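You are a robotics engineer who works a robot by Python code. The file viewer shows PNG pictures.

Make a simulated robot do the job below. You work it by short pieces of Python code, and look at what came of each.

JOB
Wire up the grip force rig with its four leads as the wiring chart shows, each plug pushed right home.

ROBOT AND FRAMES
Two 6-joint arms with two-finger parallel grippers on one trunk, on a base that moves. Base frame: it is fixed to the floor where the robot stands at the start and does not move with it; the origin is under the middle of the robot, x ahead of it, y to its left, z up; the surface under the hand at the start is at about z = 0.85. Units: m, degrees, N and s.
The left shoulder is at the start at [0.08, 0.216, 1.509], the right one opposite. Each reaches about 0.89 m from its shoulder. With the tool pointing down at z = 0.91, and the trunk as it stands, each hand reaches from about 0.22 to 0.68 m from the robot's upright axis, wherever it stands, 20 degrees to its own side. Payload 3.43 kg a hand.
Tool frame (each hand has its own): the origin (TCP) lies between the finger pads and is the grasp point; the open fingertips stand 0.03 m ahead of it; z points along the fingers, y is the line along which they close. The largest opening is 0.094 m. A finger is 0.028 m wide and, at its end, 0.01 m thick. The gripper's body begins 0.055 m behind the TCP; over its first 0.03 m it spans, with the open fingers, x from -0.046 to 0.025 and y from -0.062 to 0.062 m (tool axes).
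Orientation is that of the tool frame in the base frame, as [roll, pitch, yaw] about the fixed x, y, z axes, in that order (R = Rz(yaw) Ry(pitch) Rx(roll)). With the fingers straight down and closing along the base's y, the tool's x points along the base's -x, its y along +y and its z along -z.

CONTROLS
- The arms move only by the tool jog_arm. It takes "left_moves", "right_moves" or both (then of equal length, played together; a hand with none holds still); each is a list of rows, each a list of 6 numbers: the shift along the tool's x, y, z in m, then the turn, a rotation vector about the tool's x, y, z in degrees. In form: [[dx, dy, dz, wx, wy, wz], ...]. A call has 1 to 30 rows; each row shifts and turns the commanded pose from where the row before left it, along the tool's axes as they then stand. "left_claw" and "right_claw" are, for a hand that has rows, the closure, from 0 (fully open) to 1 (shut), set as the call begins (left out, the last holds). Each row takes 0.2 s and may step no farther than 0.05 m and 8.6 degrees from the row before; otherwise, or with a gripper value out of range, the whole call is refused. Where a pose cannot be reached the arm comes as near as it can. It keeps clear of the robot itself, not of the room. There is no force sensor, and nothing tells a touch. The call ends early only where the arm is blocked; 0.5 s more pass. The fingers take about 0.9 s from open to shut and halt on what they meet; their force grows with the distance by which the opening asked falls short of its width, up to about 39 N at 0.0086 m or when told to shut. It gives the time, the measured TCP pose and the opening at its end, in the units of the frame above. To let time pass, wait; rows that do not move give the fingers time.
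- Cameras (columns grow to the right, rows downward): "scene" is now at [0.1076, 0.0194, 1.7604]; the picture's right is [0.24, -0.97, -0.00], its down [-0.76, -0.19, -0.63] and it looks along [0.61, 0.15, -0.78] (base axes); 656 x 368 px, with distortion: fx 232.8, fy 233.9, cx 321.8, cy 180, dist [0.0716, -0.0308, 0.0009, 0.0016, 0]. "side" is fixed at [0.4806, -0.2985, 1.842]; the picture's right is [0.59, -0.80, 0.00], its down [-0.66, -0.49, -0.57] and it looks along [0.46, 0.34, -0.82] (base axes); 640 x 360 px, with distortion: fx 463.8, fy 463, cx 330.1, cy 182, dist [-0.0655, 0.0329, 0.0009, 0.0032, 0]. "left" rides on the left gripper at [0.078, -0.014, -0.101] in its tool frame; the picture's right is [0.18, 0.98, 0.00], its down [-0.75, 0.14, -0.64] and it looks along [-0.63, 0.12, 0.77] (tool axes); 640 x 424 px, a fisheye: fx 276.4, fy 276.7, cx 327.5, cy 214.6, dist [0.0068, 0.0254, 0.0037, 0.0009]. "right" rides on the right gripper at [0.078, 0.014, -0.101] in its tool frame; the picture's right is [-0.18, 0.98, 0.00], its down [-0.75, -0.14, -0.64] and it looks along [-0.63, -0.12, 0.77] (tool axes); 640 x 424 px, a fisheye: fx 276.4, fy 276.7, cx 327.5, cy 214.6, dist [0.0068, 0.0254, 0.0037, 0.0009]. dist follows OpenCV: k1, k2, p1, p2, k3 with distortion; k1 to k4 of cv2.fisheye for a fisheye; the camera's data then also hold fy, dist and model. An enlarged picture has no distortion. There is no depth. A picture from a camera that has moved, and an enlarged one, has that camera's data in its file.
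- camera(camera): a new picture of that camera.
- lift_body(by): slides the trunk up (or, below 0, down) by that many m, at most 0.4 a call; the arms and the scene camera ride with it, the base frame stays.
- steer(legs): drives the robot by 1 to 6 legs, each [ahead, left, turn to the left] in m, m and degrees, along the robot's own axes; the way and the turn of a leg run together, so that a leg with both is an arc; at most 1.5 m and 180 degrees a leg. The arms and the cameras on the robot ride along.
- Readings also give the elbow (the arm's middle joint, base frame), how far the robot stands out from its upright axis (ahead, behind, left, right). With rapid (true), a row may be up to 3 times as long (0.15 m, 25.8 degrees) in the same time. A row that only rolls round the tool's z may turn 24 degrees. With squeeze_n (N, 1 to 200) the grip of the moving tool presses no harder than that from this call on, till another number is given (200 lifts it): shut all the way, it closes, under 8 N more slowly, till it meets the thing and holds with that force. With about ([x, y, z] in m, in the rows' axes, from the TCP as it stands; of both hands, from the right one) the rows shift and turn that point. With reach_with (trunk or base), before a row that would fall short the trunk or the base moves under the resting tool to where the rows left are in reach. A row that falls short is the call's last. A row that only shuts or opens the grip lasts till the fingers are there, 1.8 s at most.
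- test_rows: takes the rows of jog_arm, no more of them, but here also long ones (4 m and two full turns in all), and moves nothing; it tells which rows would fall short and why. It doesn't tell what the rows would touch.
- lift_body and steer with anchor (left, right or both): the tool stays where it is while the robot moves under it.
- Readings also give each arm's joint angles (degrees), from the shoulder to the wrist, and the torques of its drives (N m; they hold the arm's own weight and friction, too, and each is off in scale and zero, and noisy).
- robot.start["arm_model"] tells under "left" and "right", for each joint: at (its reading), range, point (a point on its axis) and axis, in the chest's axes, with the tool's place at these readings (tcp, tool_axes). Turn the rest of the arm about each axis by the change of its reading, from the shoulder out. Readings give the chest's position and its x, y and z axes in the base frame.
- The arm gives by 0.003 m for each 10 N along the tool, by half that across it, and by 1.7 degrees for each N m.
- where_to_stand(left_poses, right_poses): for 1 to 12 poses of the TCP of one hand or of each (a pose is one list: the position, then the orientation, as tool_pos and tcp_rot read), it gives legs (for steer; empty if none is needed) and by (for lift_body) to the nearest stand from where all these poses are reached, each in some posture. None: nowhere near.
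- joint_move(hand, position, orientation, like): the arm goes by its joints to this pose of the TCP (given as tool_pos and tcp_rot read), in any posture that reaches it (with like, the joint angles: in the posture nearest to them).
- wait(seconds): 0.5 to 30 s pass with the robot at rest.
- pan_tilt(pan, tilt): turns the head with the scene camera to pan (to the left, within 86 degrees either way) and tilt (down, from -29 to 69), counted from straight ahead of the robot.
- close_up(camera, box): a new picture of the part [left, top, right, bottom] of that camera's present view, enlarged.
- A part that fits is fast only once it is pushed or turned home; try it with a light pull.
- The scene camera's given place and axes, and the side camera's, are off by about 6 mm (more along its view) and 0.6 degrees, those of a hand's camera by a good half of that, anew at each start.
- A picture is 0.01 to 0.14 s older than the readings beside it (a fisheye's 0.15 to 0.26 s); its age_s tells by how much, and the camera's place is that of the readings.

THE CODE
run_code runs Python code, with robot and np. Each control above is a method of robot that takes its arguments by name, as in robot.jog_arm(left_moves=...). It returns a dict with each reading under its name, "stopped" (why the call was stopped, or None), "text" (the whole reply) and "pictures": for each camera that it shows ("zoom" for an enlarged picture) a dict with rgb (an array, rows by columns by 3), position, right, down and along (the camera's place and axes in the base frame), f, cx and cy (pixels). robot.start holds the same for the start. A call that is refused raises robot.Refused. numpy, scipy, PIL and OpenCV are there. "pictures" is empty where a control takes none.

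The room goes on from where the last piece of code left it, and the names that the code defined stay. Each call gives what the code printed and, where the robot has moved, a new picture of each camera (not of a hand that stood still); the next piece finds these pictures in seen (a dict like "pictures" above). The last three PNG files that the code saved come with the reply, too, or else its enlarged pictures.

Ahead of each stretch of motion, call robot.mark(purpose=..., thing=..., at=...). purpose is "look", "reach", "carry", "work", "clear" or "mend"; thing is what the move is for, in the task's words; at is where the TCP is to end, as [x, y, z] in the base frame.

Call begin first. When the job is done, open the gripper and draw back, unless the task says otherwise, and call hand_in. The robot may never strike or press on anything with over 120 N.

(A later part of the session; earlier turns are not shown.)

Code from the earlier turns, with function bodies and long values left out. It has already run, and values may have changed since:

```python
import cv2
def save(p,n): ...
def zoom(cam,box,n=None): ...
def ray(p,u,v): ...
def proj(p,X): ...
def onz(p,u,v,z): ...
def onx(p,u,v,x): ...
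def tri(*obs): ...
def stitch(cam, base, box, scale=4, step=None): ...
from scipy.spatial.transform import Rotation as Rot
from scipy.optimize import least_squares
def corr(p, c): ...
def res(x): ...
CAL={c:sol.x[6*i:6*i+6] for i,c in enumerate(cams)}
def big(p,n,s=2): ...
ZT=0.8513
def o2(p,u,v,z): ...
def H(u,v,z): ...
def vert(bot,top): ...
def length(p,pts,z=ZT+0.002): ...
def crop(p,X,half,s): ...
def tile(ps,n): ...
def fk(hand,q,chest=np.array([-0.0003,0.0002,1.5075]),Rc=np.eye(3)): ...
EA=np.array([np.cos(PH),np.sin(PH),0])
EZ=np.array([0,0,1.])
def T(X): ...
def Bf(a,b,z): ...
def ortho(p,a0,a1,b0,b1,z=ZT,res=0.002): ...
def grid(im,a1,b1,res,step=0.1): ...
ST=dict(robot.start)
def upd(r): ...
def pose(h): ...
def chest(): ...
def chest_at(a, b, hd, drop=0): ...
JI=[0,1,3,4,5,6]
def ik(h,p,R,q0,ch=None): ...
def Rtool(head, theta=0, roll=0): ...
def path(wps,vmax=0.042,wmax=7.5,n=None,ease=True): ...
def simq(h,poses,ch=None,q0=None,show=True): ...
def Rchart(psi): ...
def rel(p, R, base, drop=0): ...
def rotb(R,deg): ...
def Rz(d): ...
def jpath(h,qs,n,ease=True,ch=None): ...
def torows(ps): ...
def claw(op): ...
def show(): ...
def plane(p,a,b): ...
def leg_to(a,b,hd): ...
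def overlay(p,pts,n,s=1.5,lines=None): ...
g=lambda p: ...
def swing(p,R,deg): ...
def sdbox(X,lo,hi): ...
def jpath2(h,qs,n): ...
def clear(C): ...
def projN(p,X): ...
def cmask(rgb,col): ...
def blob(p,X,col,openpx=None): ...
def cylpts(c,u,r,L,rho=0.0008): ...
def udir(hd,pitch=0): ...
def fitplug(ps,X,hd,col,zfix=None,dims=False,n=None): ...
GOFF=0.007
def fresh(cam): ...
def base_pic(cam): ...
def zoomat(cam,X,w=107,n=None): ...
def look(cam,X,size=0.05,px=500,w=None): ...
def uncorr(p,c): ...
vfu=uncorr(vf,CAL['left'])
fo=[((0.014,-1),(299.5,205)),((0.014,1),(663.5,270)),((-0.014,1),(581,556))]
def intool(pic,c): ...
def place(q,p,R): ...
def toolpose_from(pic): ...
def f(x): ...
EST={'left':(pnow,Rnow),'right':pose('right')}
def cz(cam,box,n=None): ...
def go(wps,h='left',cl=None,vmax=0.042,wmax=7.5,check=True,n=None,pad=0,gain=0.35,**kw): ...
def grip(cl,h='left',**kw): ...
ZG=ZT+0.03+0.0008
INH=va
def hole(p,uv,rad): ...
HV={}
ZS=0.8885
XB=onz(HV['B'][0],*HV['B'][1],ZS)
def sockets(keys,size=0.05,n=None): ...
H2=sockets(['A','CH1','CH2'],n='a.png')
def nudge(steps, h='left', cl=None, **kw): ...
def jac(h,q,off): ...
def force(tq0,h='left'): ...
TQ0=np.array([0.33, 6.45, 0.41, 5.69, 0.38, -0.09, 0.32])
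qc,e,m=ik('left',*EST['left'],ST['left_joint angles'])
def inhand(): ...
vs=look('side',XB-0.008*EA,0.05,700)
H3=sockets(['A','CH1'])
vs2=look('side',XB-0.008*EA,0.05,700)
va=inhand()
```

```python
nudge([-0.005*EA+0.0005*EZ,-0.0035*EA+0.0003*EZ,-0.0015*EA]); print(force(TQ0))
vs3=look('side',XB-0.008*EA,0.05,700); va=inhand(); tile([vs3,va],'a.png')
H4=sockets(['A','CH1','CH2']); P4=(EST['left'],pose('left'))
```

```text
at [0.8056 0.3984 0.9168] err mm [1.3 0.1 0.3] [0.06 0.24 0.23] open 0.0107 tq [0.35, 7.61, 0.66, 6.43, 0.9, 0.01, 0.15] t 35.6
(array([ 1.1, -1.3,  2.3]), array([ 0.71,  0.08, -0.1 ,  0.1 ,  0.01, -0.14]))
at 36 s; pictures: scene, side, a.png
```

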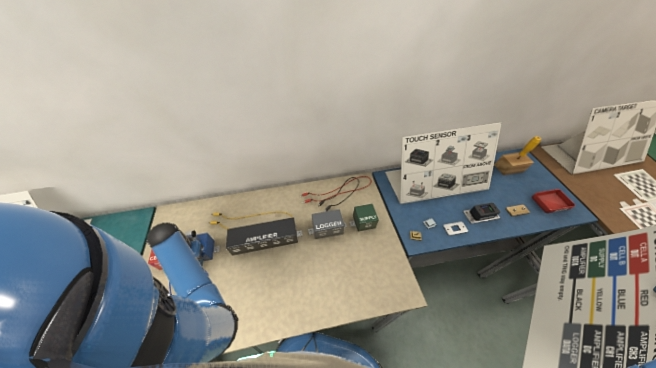

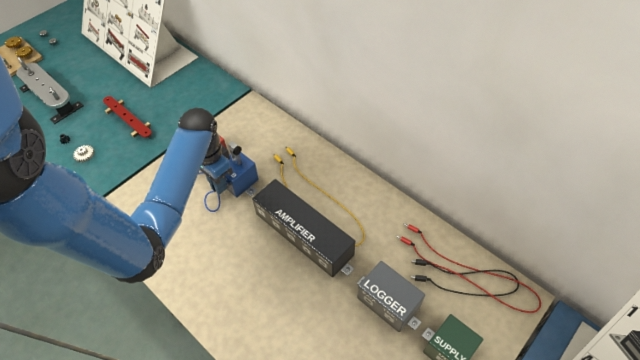

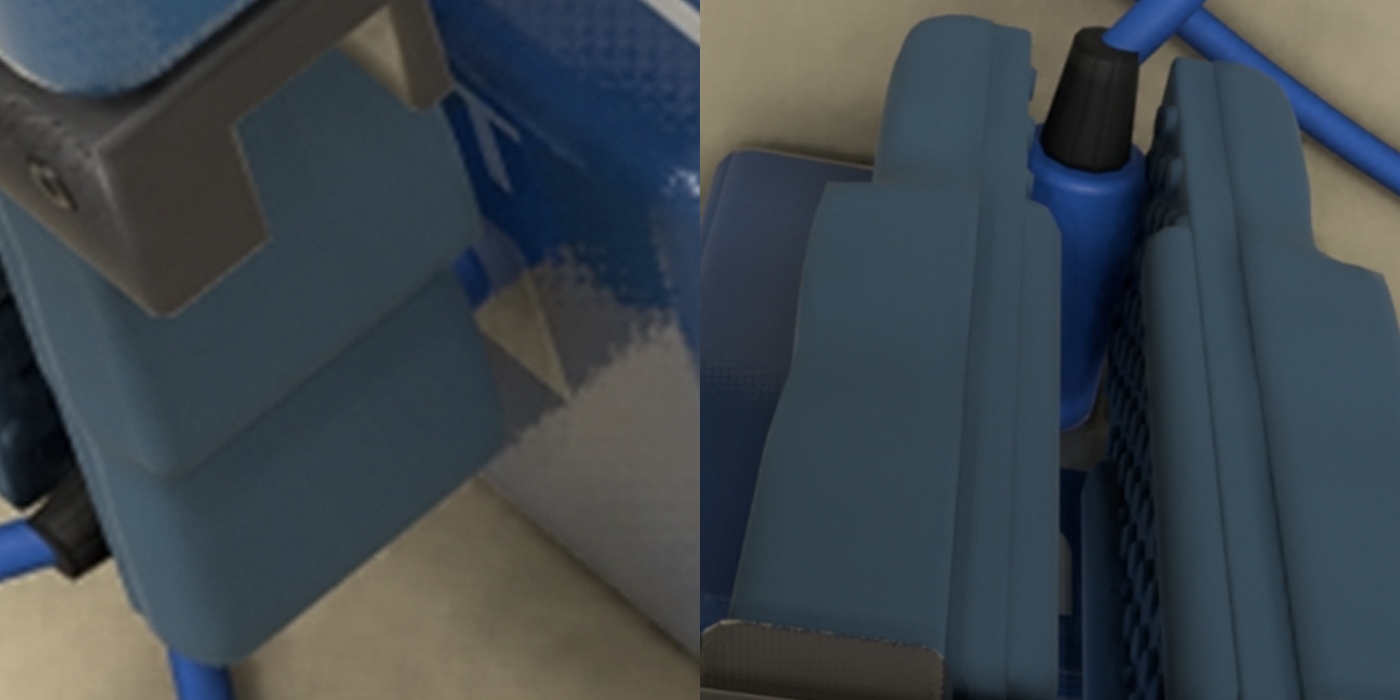

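```python
nudge([-0.002*EA]); print(force(TQ0))
vs4=look('side',XB-0.008*EA,0.05,700); tile([vs3,vs4],'a.png')
```

```text
at [0.8054 0.3984 0.9166] err mm [3.1 0.1 0.1] [ 0.17 -0.16  0.13] open 0.0107 tq [1.18, 6.26, 0.4, 5.47, -0.01, -0.9, 0.24] t 36.2
(array([-4.1, -0.4,  3.4]), array([ 0.13,  0.72, -0.42,  0.01, -0.03, -0.07]))
at 36 s; pictures: scene, side, a.png
```

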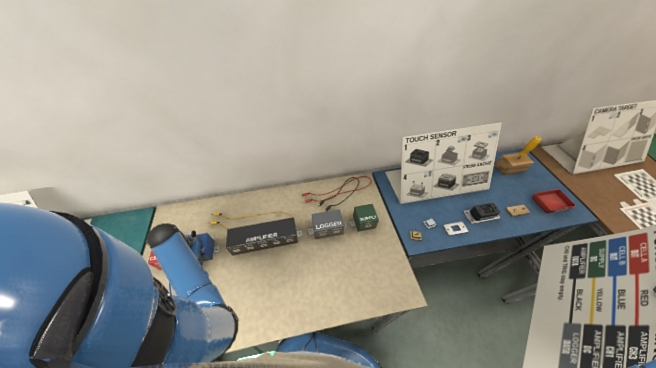

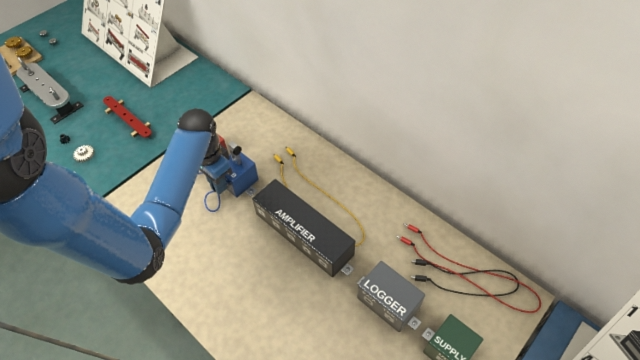

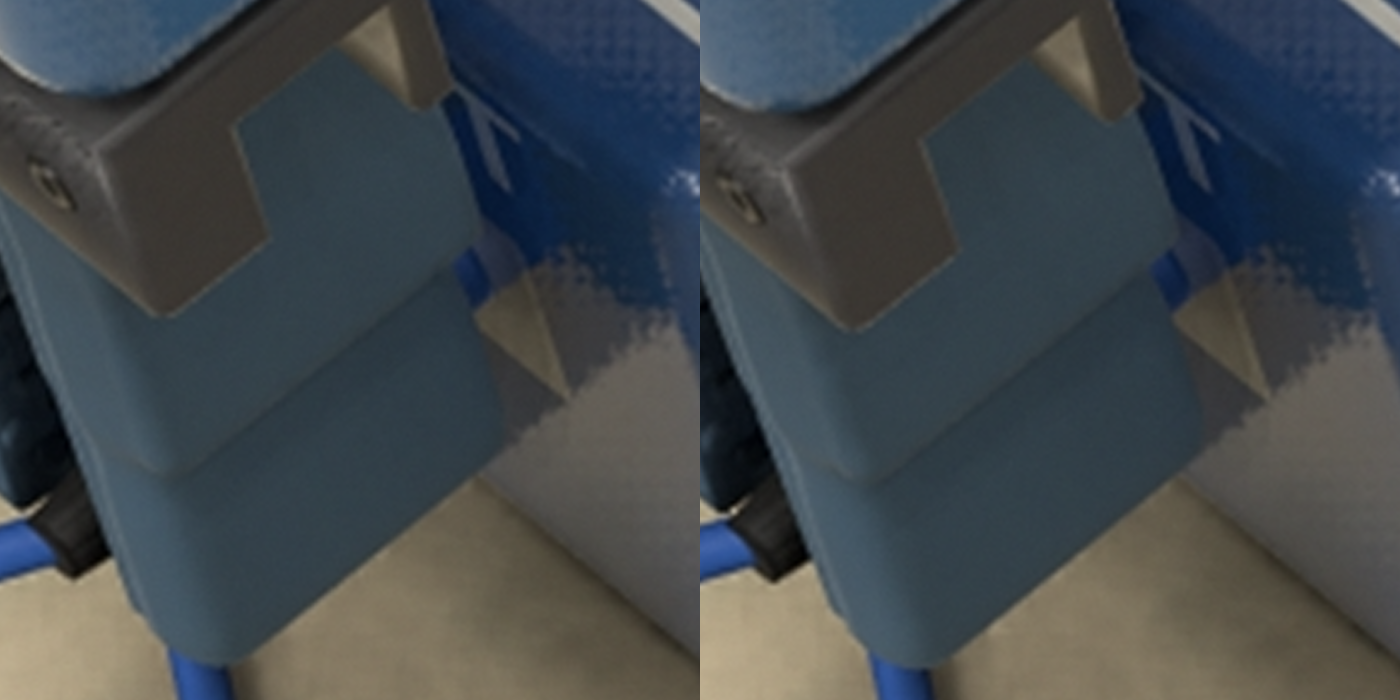

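```python
ZS=0.8915; AF=0.8256; bB=0.3984
SOCK={k:bB+d for k,d in dict(A=0.1197,B=0,CH1=-0.135,CH2=-0.185,CH3=-0.235,DC=-0.285,AD=-0.335,LD=-0.4665,TRIG=-0.522,SUP=-0.6535).items()}
def tp_of(pic,c):   # tool pose that was used to place a hand picture
    m=intool(pic,c); Rm=np.array([m['right'],m['down'],m['along']]).T; R=np.array([pic['right'],pic['down'],pic['along']]).T@Rm.T
    return pic['position']-R@m['position'],R
C_old=CAL['left'].copy()
views=[]
for Hs,meas in((HV,Bf(0.7754,0.4378,0.9187)),(H2,Bf(0.7855,0.3985,0.9132)),(H4,Bf(0.8056,0.3984,0.9168))):
    p_,R_=tp_of(next(iter(Hs.values()))[0],C_old); views.append((meas,R_,Hs))
def f(x):
    c=x[:6]; r=[]; dph=x[6]; zf=x[7]; wf=x[8]
    for j,(p_,R_,Hs) in enumerate(views):
        d=x[9+6*j:15+6*j]; pp=p_+d[:3]; RR=Rot.from_rotvec(d[3:]).as_matrix()@R_
        r+=list(d[:3]/(0.0005 if j<2 else 0.0002))+list(d[3:]/np.radians(0.15))
        for k,(pic,uv) in Hs.items():
            q=place(intool(pic,c),pp,RR); X=Bf(AF+dph*(SOCK[k]-bB),SOCK[k],ZS); dep=(X-q['position'])@q['along']
            r+=list((proj(q,X)-uv)/(pic['f']*0.0003/dep))
    for (xx,s),uv in fo: r+=list((proj(intool(vfu,c),np.array([np.sign(xx)*wf,s*0.0146,zf]))-uv)/4)
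    r+=[(zf-0.03)/0.002,(wf-0.014)/0.001,dph/0.002]
    r+=list(c[:3]/np.radians(0.35))+list(c[3:]/[0.003,0.003,0.004])
    return np.array(r)
s=least_squares(f,np.r_[C_old,0,0.03,0.014,np.zeros(18)],x_scale=0.001)
print(np.degrees(s.x[:3]),s.x[3:9]); print(s.x[9:].reshape(3,6)); print(np.round(s.fun,1))
CNEW=s.x[:6].copy()
pb=look('side',Bf(0.66,0.5,ZT),0.4,900); save(pb,'a.png')
```

```text
[-0.463   0.0663 -0.2424] [-0.0009  0.0018 -0.0007 -0.      0.0278  0.0143]
[[ 0.0006  0.0004  0.001  -0.001  -0.0018  0.0019]
 [-0.0002 -0.      0.0007  0.0005 -0.0007 -0.0018]
 [-0.     -0.     -0.0002  0.0006  0.001   0.0008]]
[ 1.3  0.7  2.  -0.4 -0.7  0.7  0.4  0.7  0.3  0.3 -0.5 -0.2  0.1  0.5
  0.   0.2 -0.5 -0.   1.4  0.2 -0.3 -0.7  0.4  0.5 -0.2 -0.1 -0.3 -0.1
 -0.2 -0.2 -1.2  0.2  0.4  0.3 -0.7 -0.9 -0.2 -0.6  0.7  0.1  0.3  0.1
 -0.  -0.  -0.6 -0.3 -1.1  0.3 -0.  -1.3  0.2 -0.7 -0.3  0.6 -0.2]
at 36 s; pictures: a.png
```

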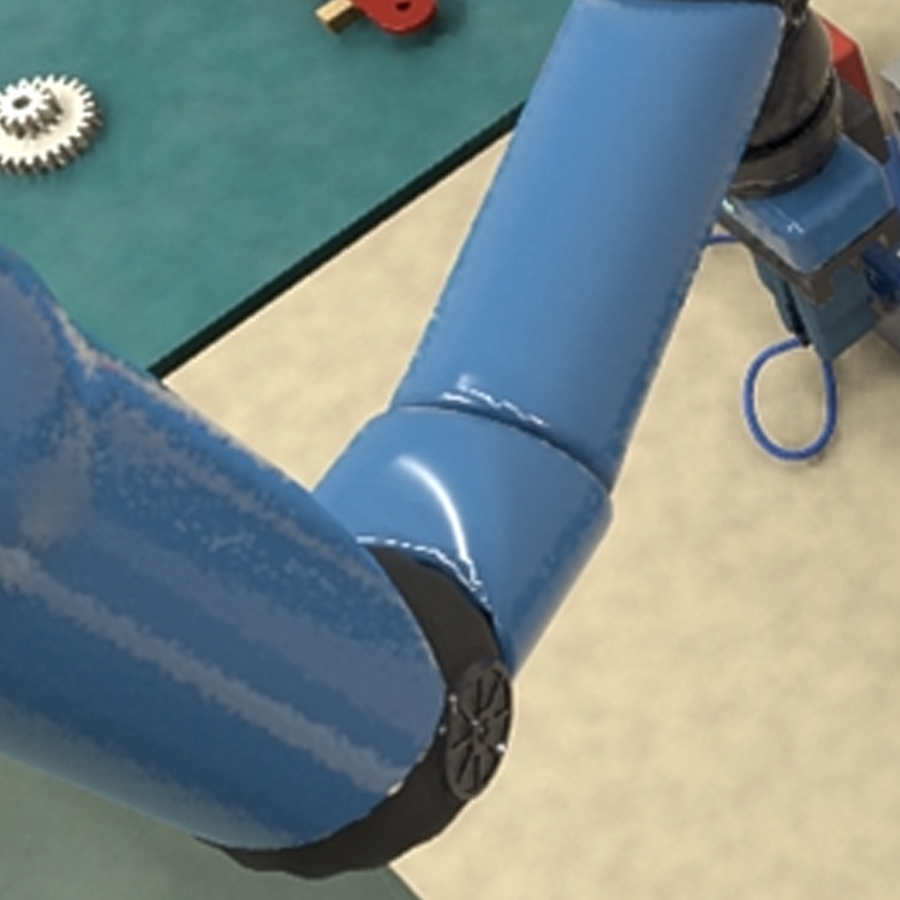

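```python
CAL['left']=CNEW
SK={k:Bf(AF,b,ZS) for k,b in SOCK.items()}
pw=cz('left',[420,0,600,120]); print(pw['f'],pw['cx'],pw['cy']); overlay(pw,[Bf(0.6025,0.467,ZT+0.006)],'a.png',1.5)
```

```text
358.9 -129.9 769.6
at 36 s; pictures: a.png
```

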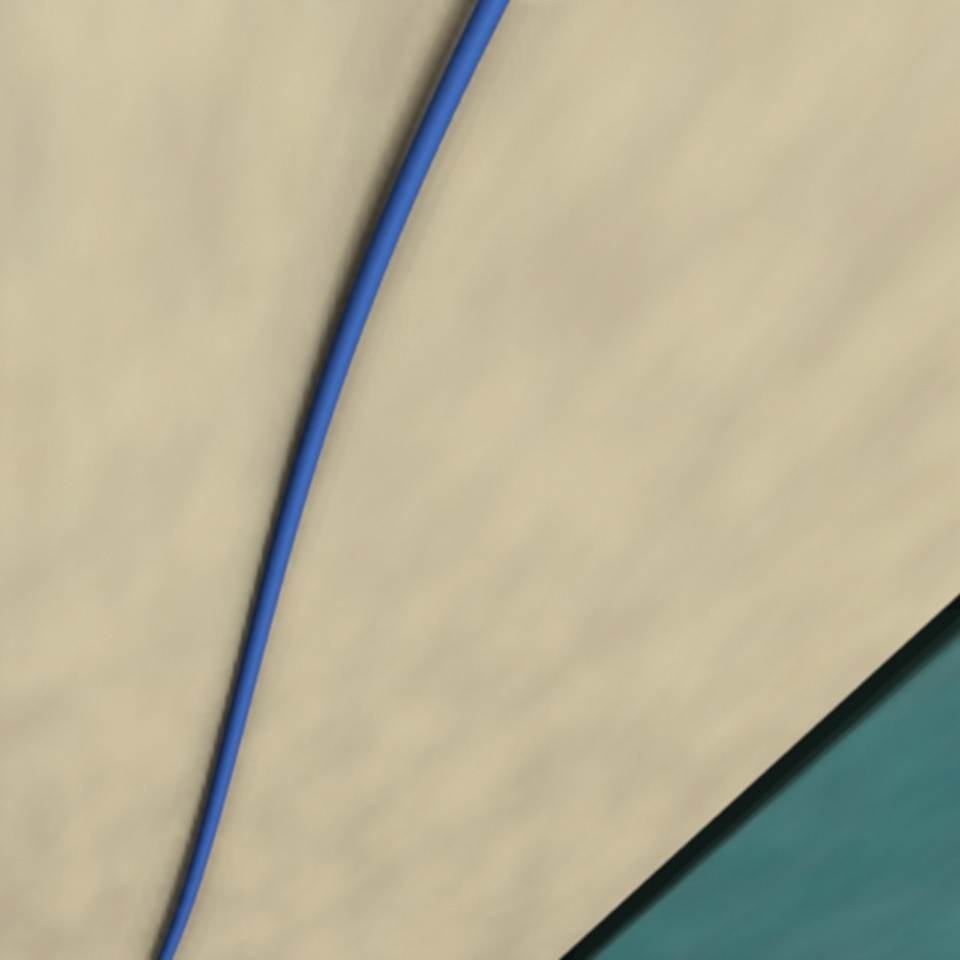

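```python
print([T(onz(pw,u/1.5,v/1.5,ZT+.002)) for u,v in [(495,0),(400,200),(290,520),(170,950)]])
p,R=EST['left']
robot.mark(purpose='clear',thing='blue plug in CELL B OUT',at=(p+Bf(-0.02,0,0.045)).tolist())
grip(claw(0.028))
Xb=Bf(0.6025,0.467,ZT+0.006); hd=222.3; tg=Xb-GOFF*udir(hd); tg[2]=ZG
robot.mark(purpose='reach',thing='blue lead, second plug',at=tg.tolist())
wp=[(p+Bf(-0.008,0,0.03),Rtool(0)),(Bf(0.745,0.42,0.975),Rtool(45)),(Bf(0.69,0.45,0.97),Rtool(110)),(Bf(0.64,0.47,0.945),Rtool(175)),(tg+[0,0,0.04],Rtool(hd))]
go(wp,wmax=8.3)
v1=look('left',Xb,0.09,700); vs=look('side',SK['B']-0.015*EA,0.07,700); tile([v1,vs],'a.png')
```

```text
[array([0.6325, 0.4657, 0.8533]), array([0.6477, 0.4657, 0.8533]), array([0.6805, 0.474 , 0.8533]), array([0.7625, 0.5037, 0.8533])]
open 0.0274 at [0.8031 0.399  0.9157] t 37.1
left rows 30 max err 0.0000 min margin 12.0 end q [ 91.  -8.   0. 101.  -0. -94. 156.] max dq [1. 1. 0. 4. 0. 3. 7.]
at [0.6074 0.4728 0.9224] err mm [-0.2  1.1  0.3] [-0.08 -0.21  0.05] open 0.0274 chest z 1.5075 t 43.4
at 43 s; pictures: scene, left, side, a.png
```

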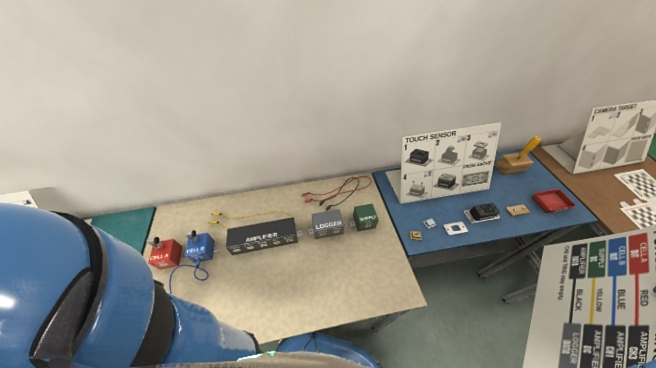

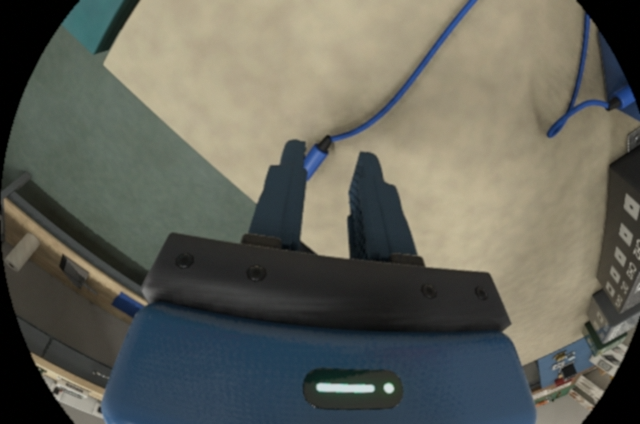

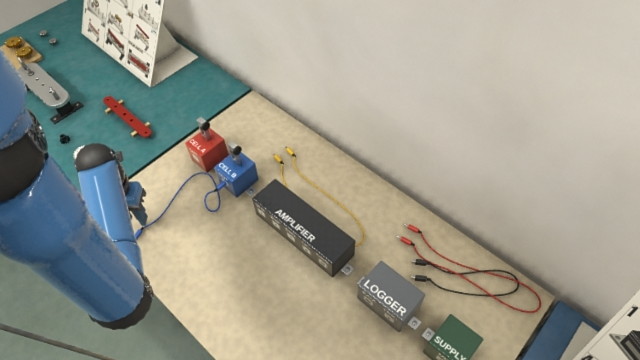

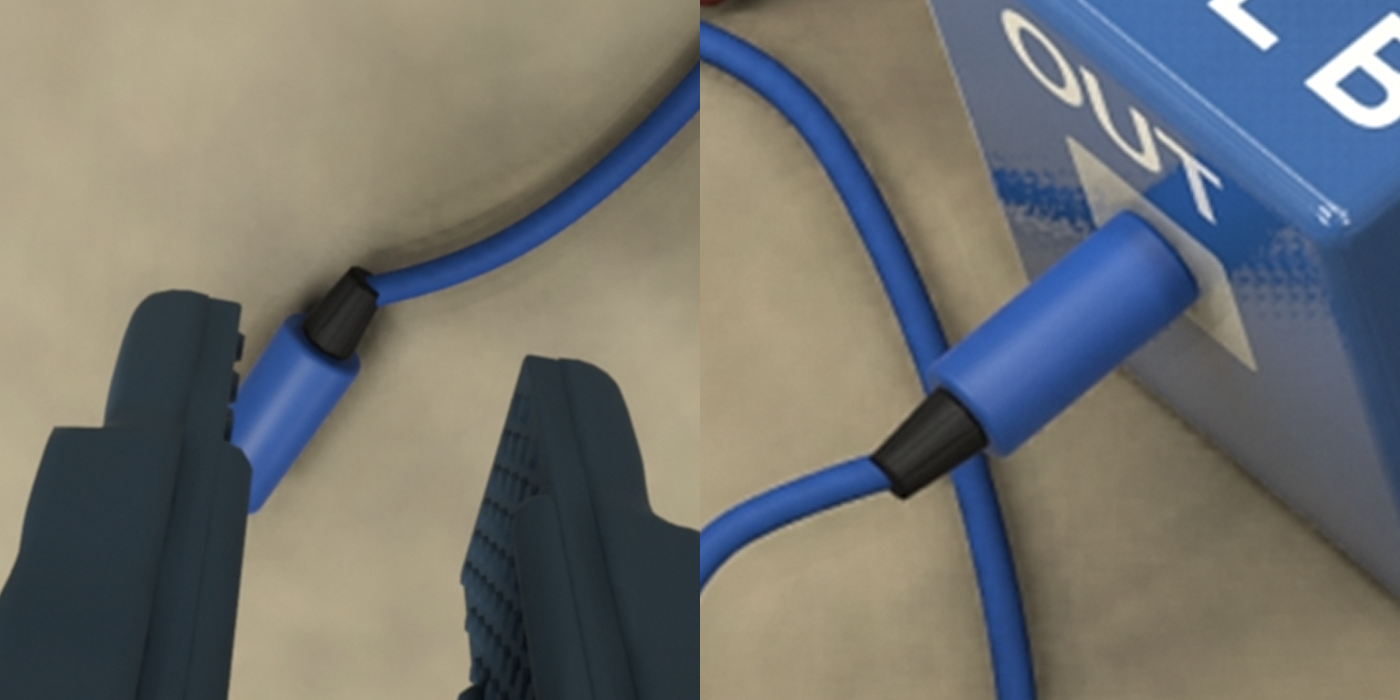

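```python
z=ZT+0.006
e1,e2=T(onz(v1,359,371,z)),T(onz(v1,257,507,z)); hd=np.degrees(np.arctan2(*(e2-e1)[[1,0]]))%360
rc=T(onz(v1,332,338,z)); be=T(onz(v1,365,284,z)); print(hd,rc,be,np.degrees(np.arctan2(*(rc-be)[[1,0]]))%360,np.linalg.norm(rc-be), e2, (e2-rc)@T(udir(hd)))
Xb=Bf(*rc)+0.013*udir(hd); print(T(Xb))
pts=cylpts(Xb,udir(hd),0.006,0.026); im=v1['rgb'].copy(); h=cv2.convexHull(projN(v1,pts).astype(np.float32)); cv2.polylines(im,[np.round(h*16).astype(np.int32)],True,(0,255,0),1,cv2.LINE_AA,4)
vs=look('side',Xb,0.07,700); im2=vs['rgb'].copy(); h=cv2.convexHull(projN(vs,pts).astype(np.float32)); cv2.polylines(im2,[np.round(h*16).astype(np.int32)],True,(0,255,0),1,cv2.LINE_AA,4)
tile([dict(rgb=im),dict(rgb=im2)],'a.png')
```

```text
199.0555732886249 [0.6017 0.4697 0.8573] [0.6094 0.4731 0.8573] 203.34955605543172 0.008450242949315376 [0.5776 0.4556 0.8573] 0.027335992969525106
[0.5894 0.4655 0.8573]
at 43 s; pictures: a.png
```

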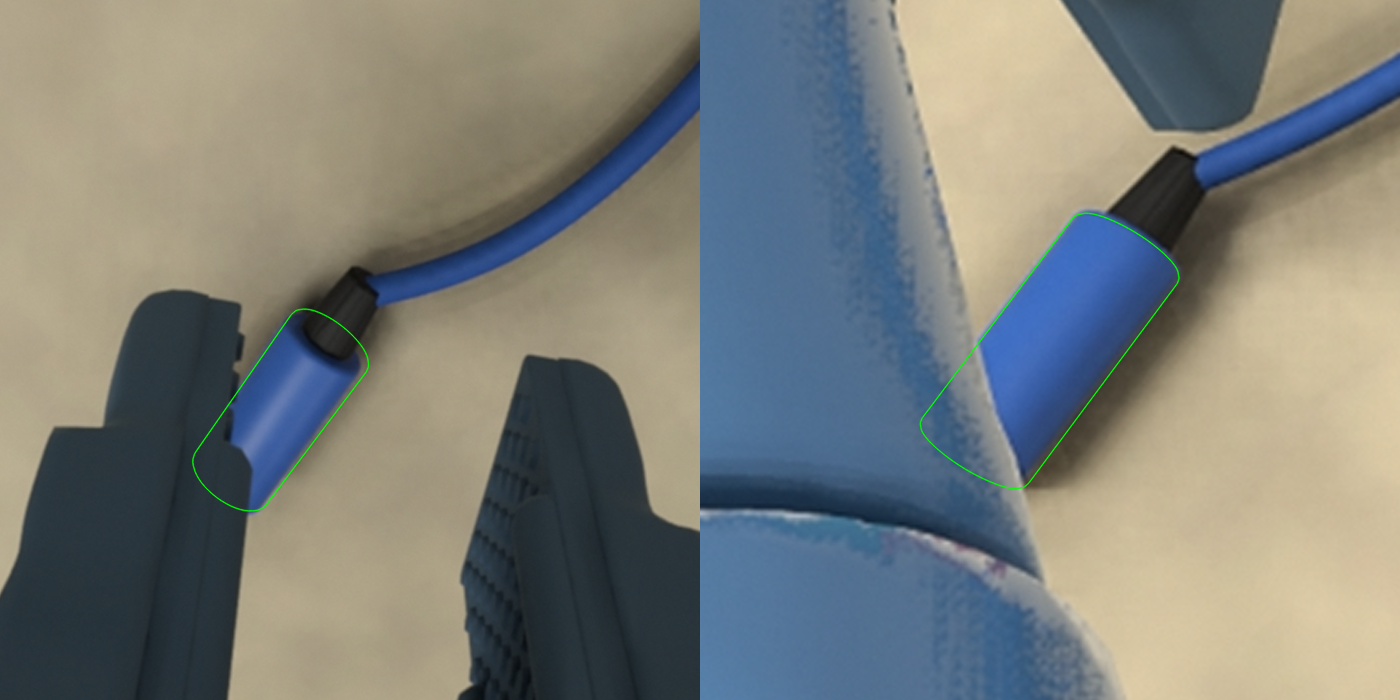

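```python
hd=199.2; Xb=Xb+0.0004*udir(hd); tg=Xb-GOFF*udir(hd); tg[2]=ZG
robot.mark(purpose='reach',thing='blue lead, second plug',at=tg.tolist())
go([(tg+[0,0,0.014],Rtool(hd)),(tg,Rtool(hd))],vmax=0.012,wmax=7)
grip(1.0); zpick=pose('left')[0][2]
va=inhand(); tile([INH,va],'a.png')
```

```text
left rows 7 max err 0.0000 min margin 14.1 end q [ 93.  -8.   0.  95.  -0. -86. 131.] max dq [1. 0. 0. 2. 0. 2. 7.]
at [0.5963 0.4675 0.8829] err mm [ 0.7 -0.1  0.8] [-0.03  0.09  0.25] open 0.0274 chest z 1.5075 t 45.2
open 0.0103 at [0.5964 0.4672 0.8828] t 45.9
at 46 s; pictures: scene, left, side, a.png
```

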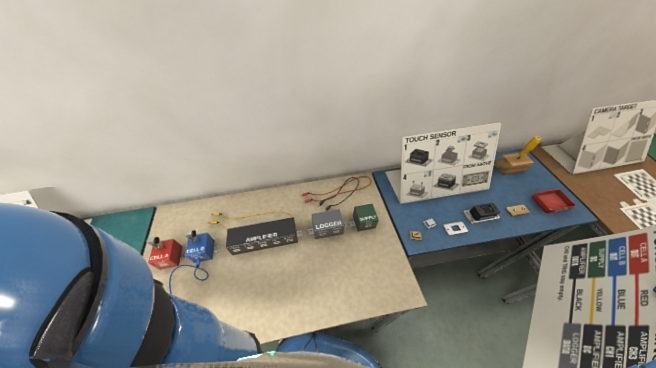

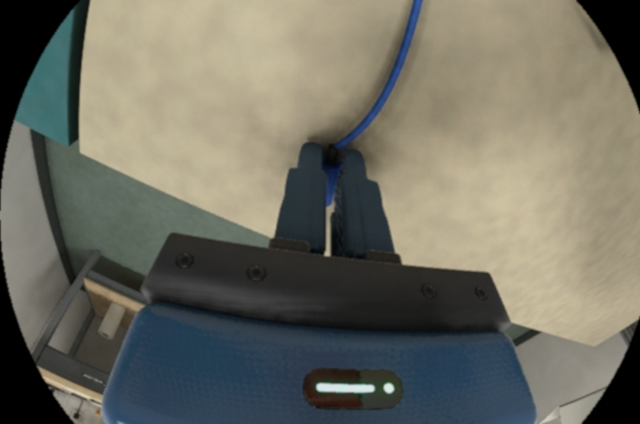

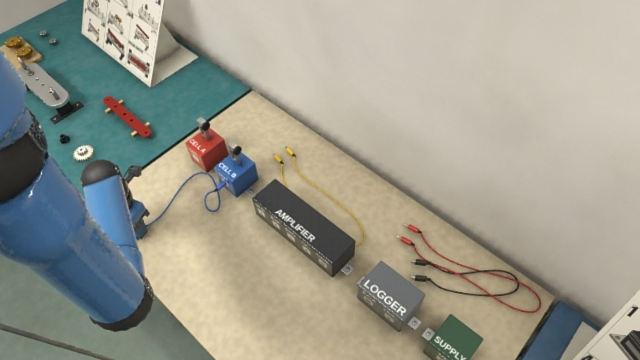

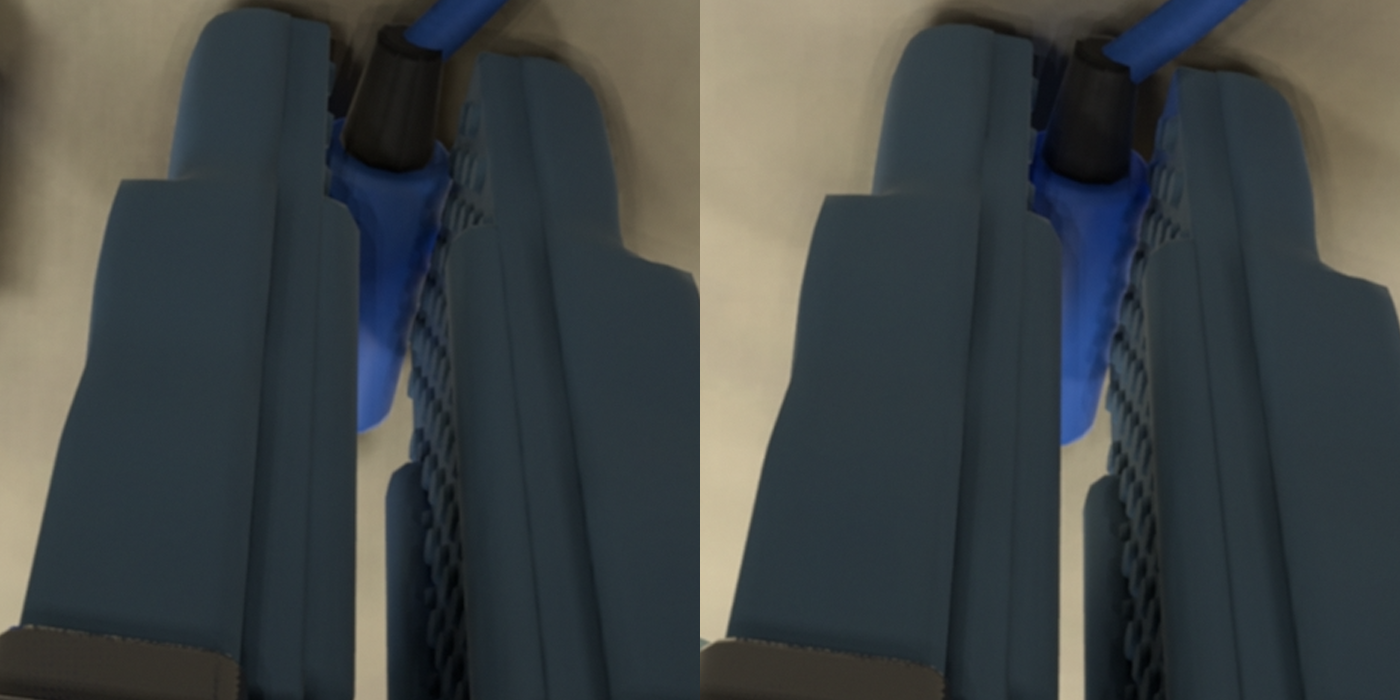

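```python
def inhand(): return zoom('left',[275,130,385,240])
INH=inhand()
PIN=np.array([-0.034,0,0.0252])
def pre(k,gap=0.006,pin=None): return SK[k]-gap*EA-Rtool(0)@(PIN if pin is None else pin)
p,R=EST['left']; tg=pre('CH1')
robot.mark(purpose='carry',thing='blue lead to AMPLIFIER CH1',at=tg.tolist())
wp=[(p+[0,0,0.04],Rtool(190)),(Bf(0.63,0.43,0.965),Rtool(145)),(Bf(0.68,0.36,0.97),Rtool(90)),(Bf(0.73,0.295,0.95),Rtool(35)),(tg-0.018*EA+0.002*EZ,Rtool(0)),(tg,Rtool(0))]
go(wp,wmax=8.2)
def check(keys,target,n='a.png'):
    Hs=sockets(keys,n=n); ds=[]
    for k,(p_,uv) in Hs.items():
        d=T(onz(p_,*uv,ZS)-SK[k])*1000; ds.append(d); print(k,'seen minus model mm',d.round(2))
    return Hs
Hs=check(['CH2','CH3','DC','A'],'CH1')
tile([INH,inhand()],'b.png')
```

```text
left rows 27 max err 0.0000 min margin 13.5 end q [ 38.  -7.   0. 100.   0. -93. -14.] max dq [3. 2. 0. 5. 0. 4. 8.]
at [0.6487 0.4046 0.9682] err mm [-136.9  141.2   51.5] [  0.38  -0.06 124.05] open 0.0103 chest z 1.5075 t 48.5
CH2 not seen
CH3 not seen
DC not seen
A not seen
at 49 s; pictures: scene, left, side, a.png, b.png
```

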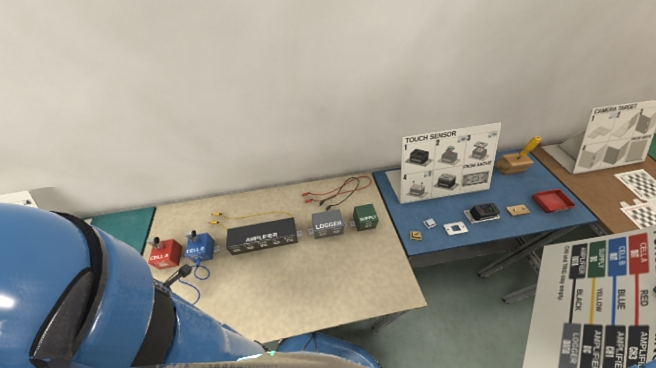

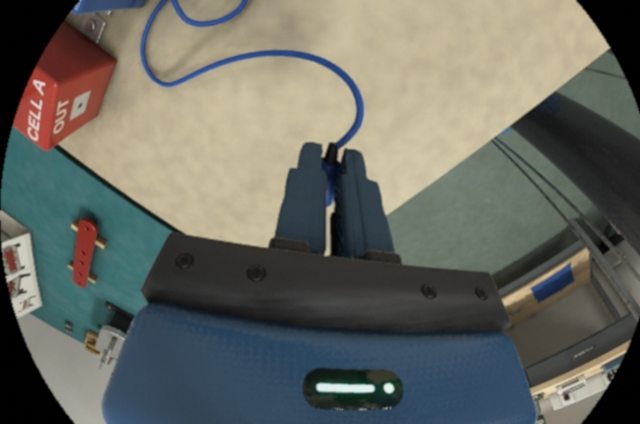

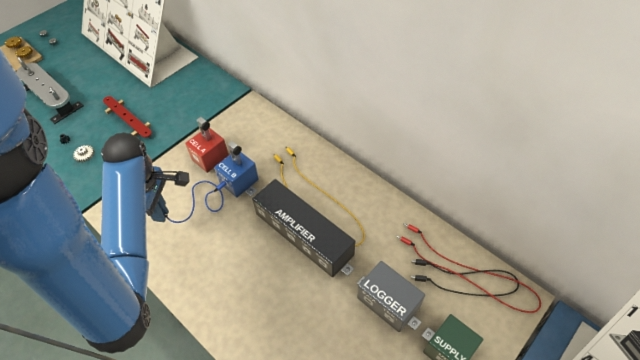

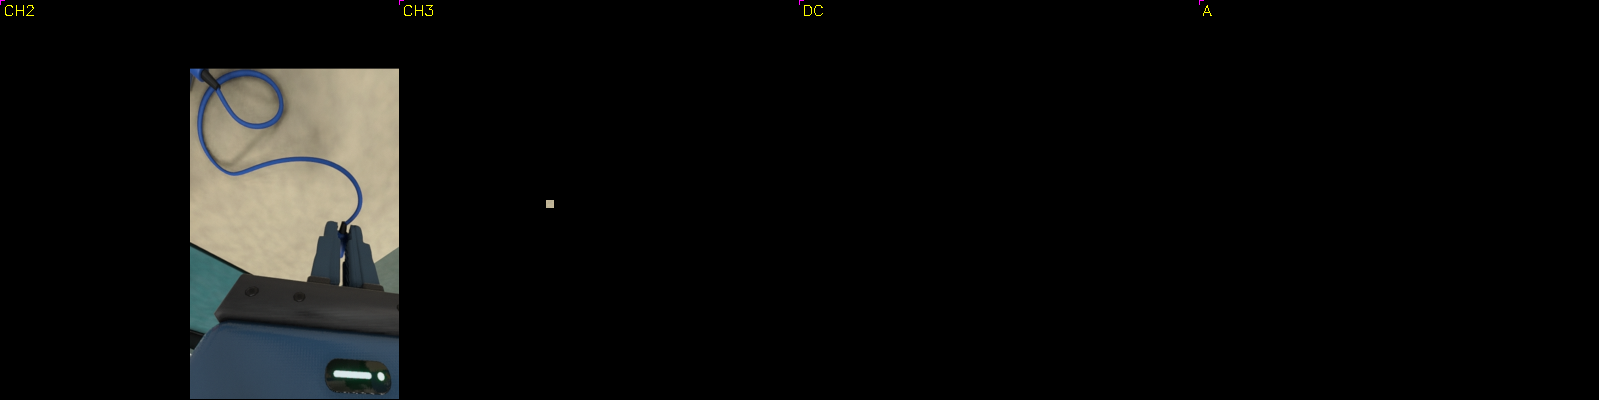

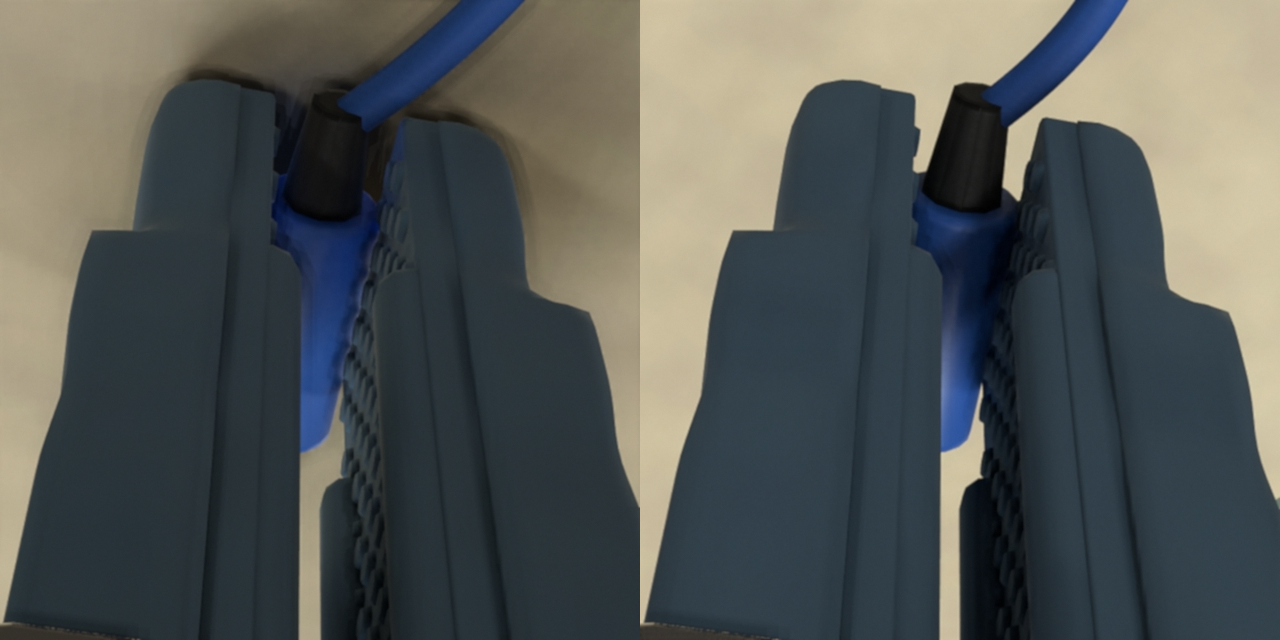

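```python
EST['left']=pose('left'); show()
rows,ps=path([EST['left']]+wp[2:],wmax=8.2); o=simq('left',ps); print([np.round(x[0]).astype(int).tolist() for x in o[:8]])
print(robot.test_rows(left_moves=rows.tolist())['text']); print(ST['left_elbow'],T(ST['left_elbow']))
```

```text
left T [0.6487 0.4046 0.9682] open 0.0103 q [  77.2  -13.7    0.   115.    -0.1 -101.2   71.6]
right T [ 0.4045 -0.7288  1.2246] open 0.0069 q [  67.8   30.2    0.    98.2   40.7 -109.4  -17.8]
chest [0.3208 0.0283 1.5075] hd -24.92 base [0.3207, -0.0016, -30.4] t 48.5
left rows 18 max err 0.0000 min margin 13.5 end q [ 39.  -7.   0. 100.   0. -93. -14.] max dq [3. 2. 0. 3. 0. 1. 6.]
[[77, -13, 0, 115, 0, -101, 72], [76, -14, 0, 115, 0, -101, 70], [74, -14, 0, 116, 0, -101, 66], [72, -15, 0, 116, 0, -102, 61], [69, -15, 0, 116, 0, -101, 56], [66, -15, 0, 117, 0, -101, 50], [64, -15, 0, 117, 0, -101, 45], [61, -15, 0, 116, 0, -101, 40]]
left hand would fall short: row 1, 2, 3, 4, 5 (row 1: the arm would meet the robot's body; short by 0.004 m and 3.0 degrees; another posture of the arm reaches the last pose; with reach_with the robot looks for a place from which the rows are in reach)
[0.4663, 0.1087, 1.1485] [0.4539 0.1525 1.1485]
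at 49 s; pictures: scene, side
```

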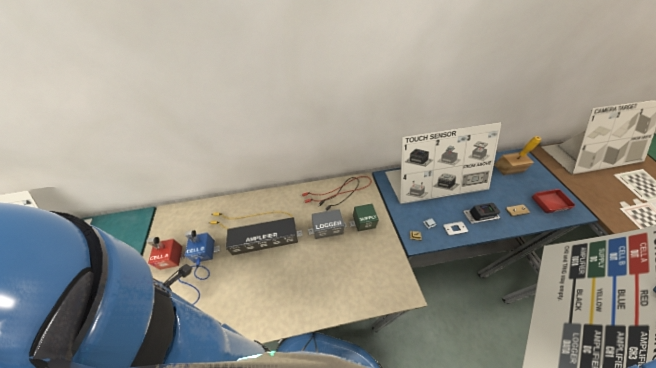

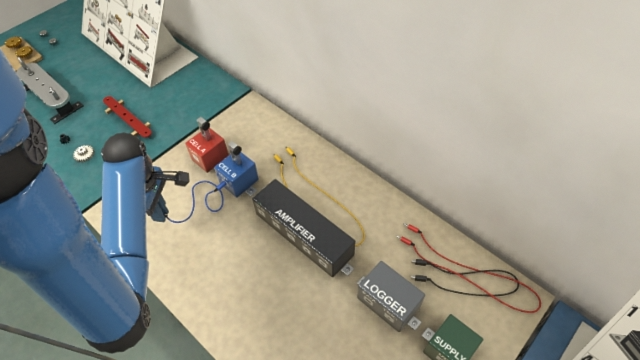

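```python
def go(wps,h='left',cl=None,vmax=0.042,wmax=7.5,check=True,n=None,pad=0,gain=0.35,dry=False,**kw):
    rows,ps=path([EST[h]]+list(wps),vmax=vmax,wmax=wmax,n=n)
    rows=rows.tolist()+[[0]*6]*pad
    if check:
        o=simq(h,ps,show=len(rows)>4)
        tx=robot.test_rows(**{h+'_moves':rows[:30]})['text']
        if max(x[1] for x in o)>2e-3 or min(x[2] for x in o[1:])<0.3 or 'every row' not in tx: raise RuntimeError('path not feasible '+tx+str([(i,round(x[1],4),round(x[2],1),np.round(x[0]).tolist()) for i,x in enumerate(o) if x[1]>2e-3 or x[2]<0.3][:6]))
    if dry: return ps
    for i in range(0,len(rows),30):
        a={h+'_moves':rows[i:i+30]}
        if cl is not None and i==0: a[h+'_claw']=cl
        r=upd(robot.jog_arm(**a,**kw))
        if r.get('stopped') or 'short' in r['text']: print(r['text'][:600]); gain=1; break
    p,R=pose(h); pt,Rt=wps[-1]; e=Rot.from_matrix(R@Rt.T).as_rotvec()
    if np.linalg.norm(p-pt)>0.005: gain=1
    EST[h]=(pt+gain*(p-pt),Rot.from_rotvec(gain*e).as_matrix()@Rt)
    print('at',T(p),'err mm',(T(p-pt)*1000).round(1),np.degrees(T(e)).round(2),'open',ST[h+'_opening'],'chest z',ST['chest position'][2],'t',ST['t'])
    return r
tg=pre('CH1')
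robot.mark(purpose='carry',thing='blue lead to AMPLIFIER CH1',at=tg.tolist())
wp=[(Bf(0.705,0.39,0.968),Rtool(88)),(Bf(0.755,0.32,0.945),Rtool(35)),(tg-0.010*EA+0.002*EZ,Rtool(0)),(tg,Rtool(0))]
go(wp,wmax=8.2)
Hs=check(['CH2','CH3','DC','A'],'CH1')
tile([INH,inhand()],'b.png')
```

```text
left rows 18 max err 0.0000 min margin 13.2 end q [ 39.  -7.   0. 100.   0. -93. -14.] max dq [3. 2. 0. 2. 0. 1. 6.]
at [0.7857 0.2627 0.9178] err mm [ 0.1 -0.7  1.1] [ 0.1  -0.2   0.05] open 0.0103 chest z 1.5091 t 52.6
CH2 seen minus model mm [-0.43  1.36  0.  ]
CH3 seen minus model mm [-0.35  1.9   0.  ]
DC seen minus model mm [-0.34  2.45  0.  ]
A seen minus model mm [-0.71 -1.49  0.  ]
at 53 s; pictures: scene, left, side, a.png, b.png
```

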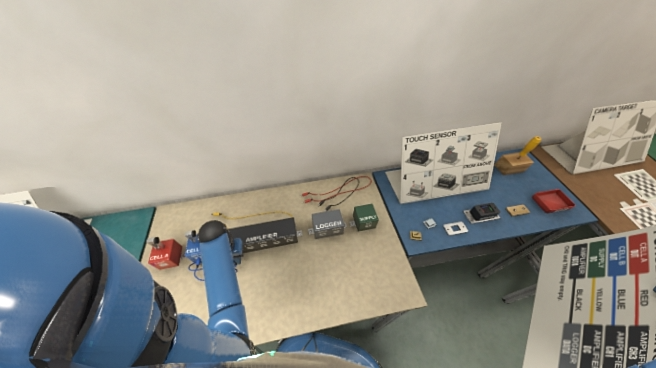

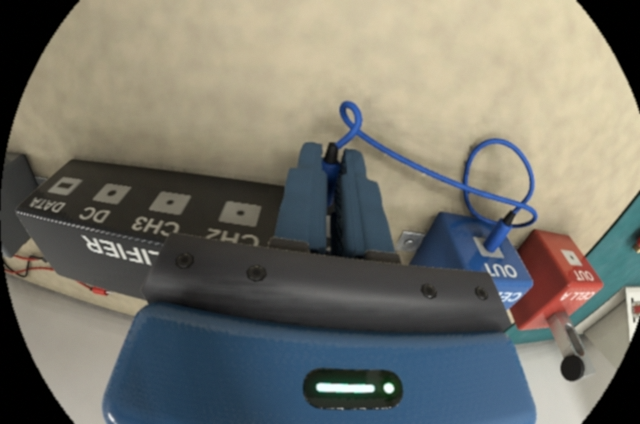

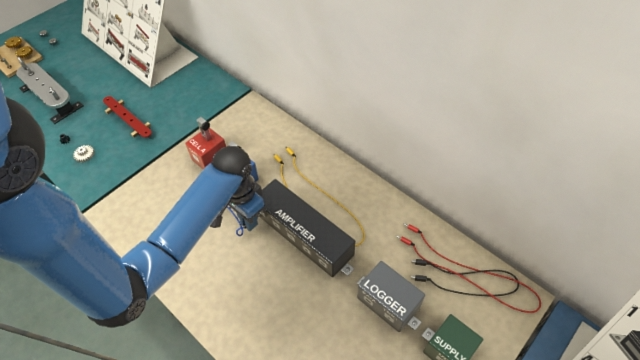

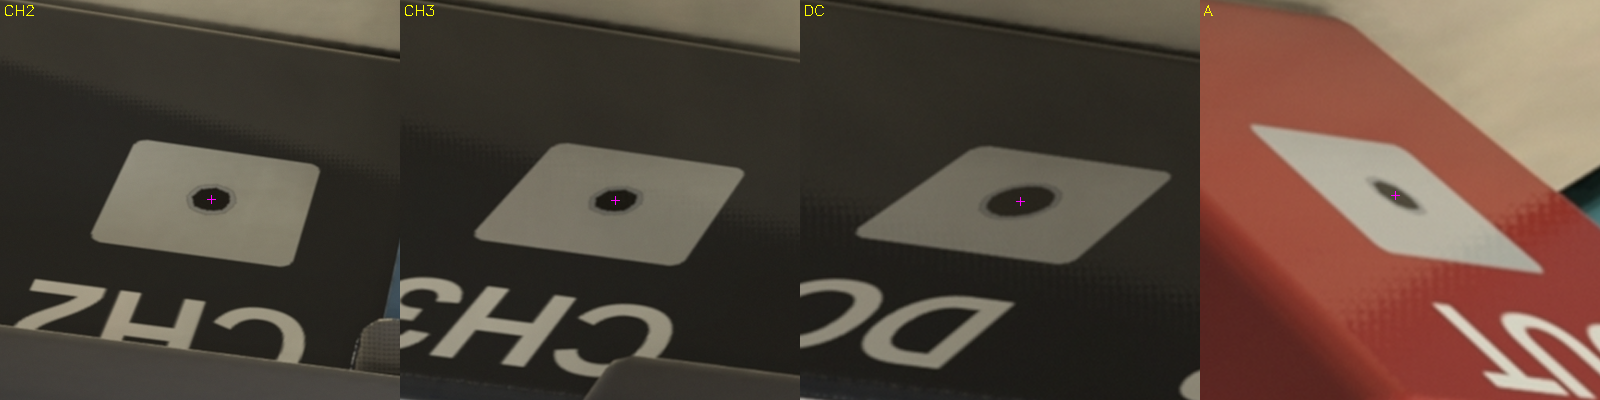

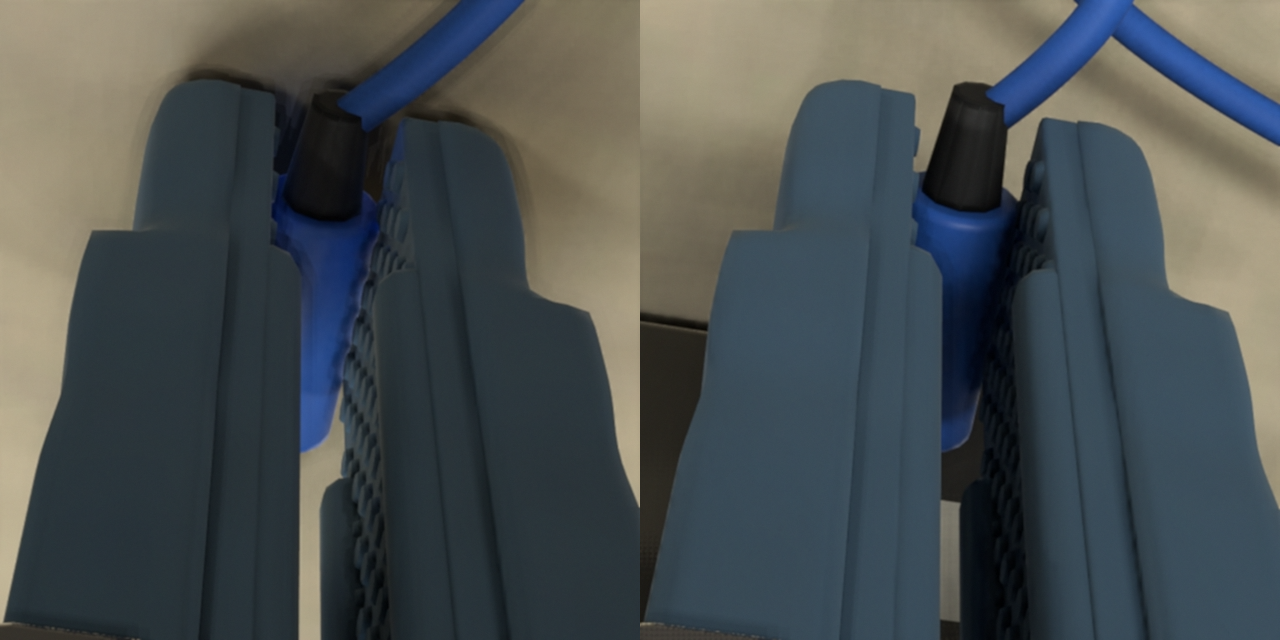

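```python
def solvepose(Hs,apply=True):
    p0,R0=EST['left']
    def f(x):
        pp=p0+x[:3]; RR=Rot.from_rotvec(x[3:]).as_matrix()@R0; r=list(x[:3]/0.0009)+list(x[3:]/np.radians(0.15))
        for k,(pic,uv) in Hs.items():
            q=place(intool(pic,CAL['left']),pp,RR); X=SK[k]; dep=(X-q['position'])@q['along']
            r+=list((proj(q,X)-uv)/(pic['f']*(0.00015+0.001*abs(SOCK[k]-T(p0)[1]))/dep))
        return np.array(r)
    s=least_squares(f,np.zeros(6),x_scale=0.001); print('pose corr mm',(T(s.x[:3])*1000).round(2),np.degrees(T(s.x[3:])).round(2),'res',s.fun[6:].round(1))
    if apply: EST['left']=(p0+s.x[:3],Rot.from_rotvec(s.x[3:]).as_matrix()@R0)
def insert(k,pin,plen=0.014,over=0.008):
    global TQ0
    p,R=EST['left']; d=T(SK[k]-(p+R@pin)); print('tip to hole mm',(d*1000).round(2))
    TQ0=np.array(ST['left_joint torques']); lat=Bf(0,d[1],d[2]); tot=d[0]+plen+over
    first=max(0.001,d[0]-0.003); n=int(np.ceil((tot-first)/0.0042))
    nudge([lat+first*EA]+[(tot-first)/n*EA]*n); print('force',force(TQ0))
    p,R=pose('left'); print('body front to face mm (reading)',((T(SK[k]-(p+R@pin))[0]+plen)*1000).round(1))
solvepose(Hs)
robot.mark(purpose='work',thing='blue plug into AMPLIFIER CH1',at=(SK['CH1']+Bf(-0.02,0,0.025)).tolist())
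insert('CH1',np.array([-0.034,0,0.0250]))
tile([INH,inhand()],'a.png')
```

```text
pose corr mm [-0.67 -1.01  1.21] [-0.01 -0.02 -0.06] res [ 0.1  0.1 -0.2 -0.1 -0.3 -0.   0.1  0.1]
tip to hole mm [ 6.6   1.26 -1.85]
at [0.8068 0.2635 0.9146] err mm [-6.7  0.1 -1.8] [0.08 1.29 0.29] open 0.0103 tq [-0.48, 12.4, 0.7, 9.52, 1.55, 3.87, 0.21] t 54.4
force (array([18.1, -1.5, -3.7]), array([ 0.07, -0.86,  0.43,  0.02,  0.04,  0.04]))
body front to face mm (reading) -0.7
at 54 s; pictures: scene, left, side, a.png
```

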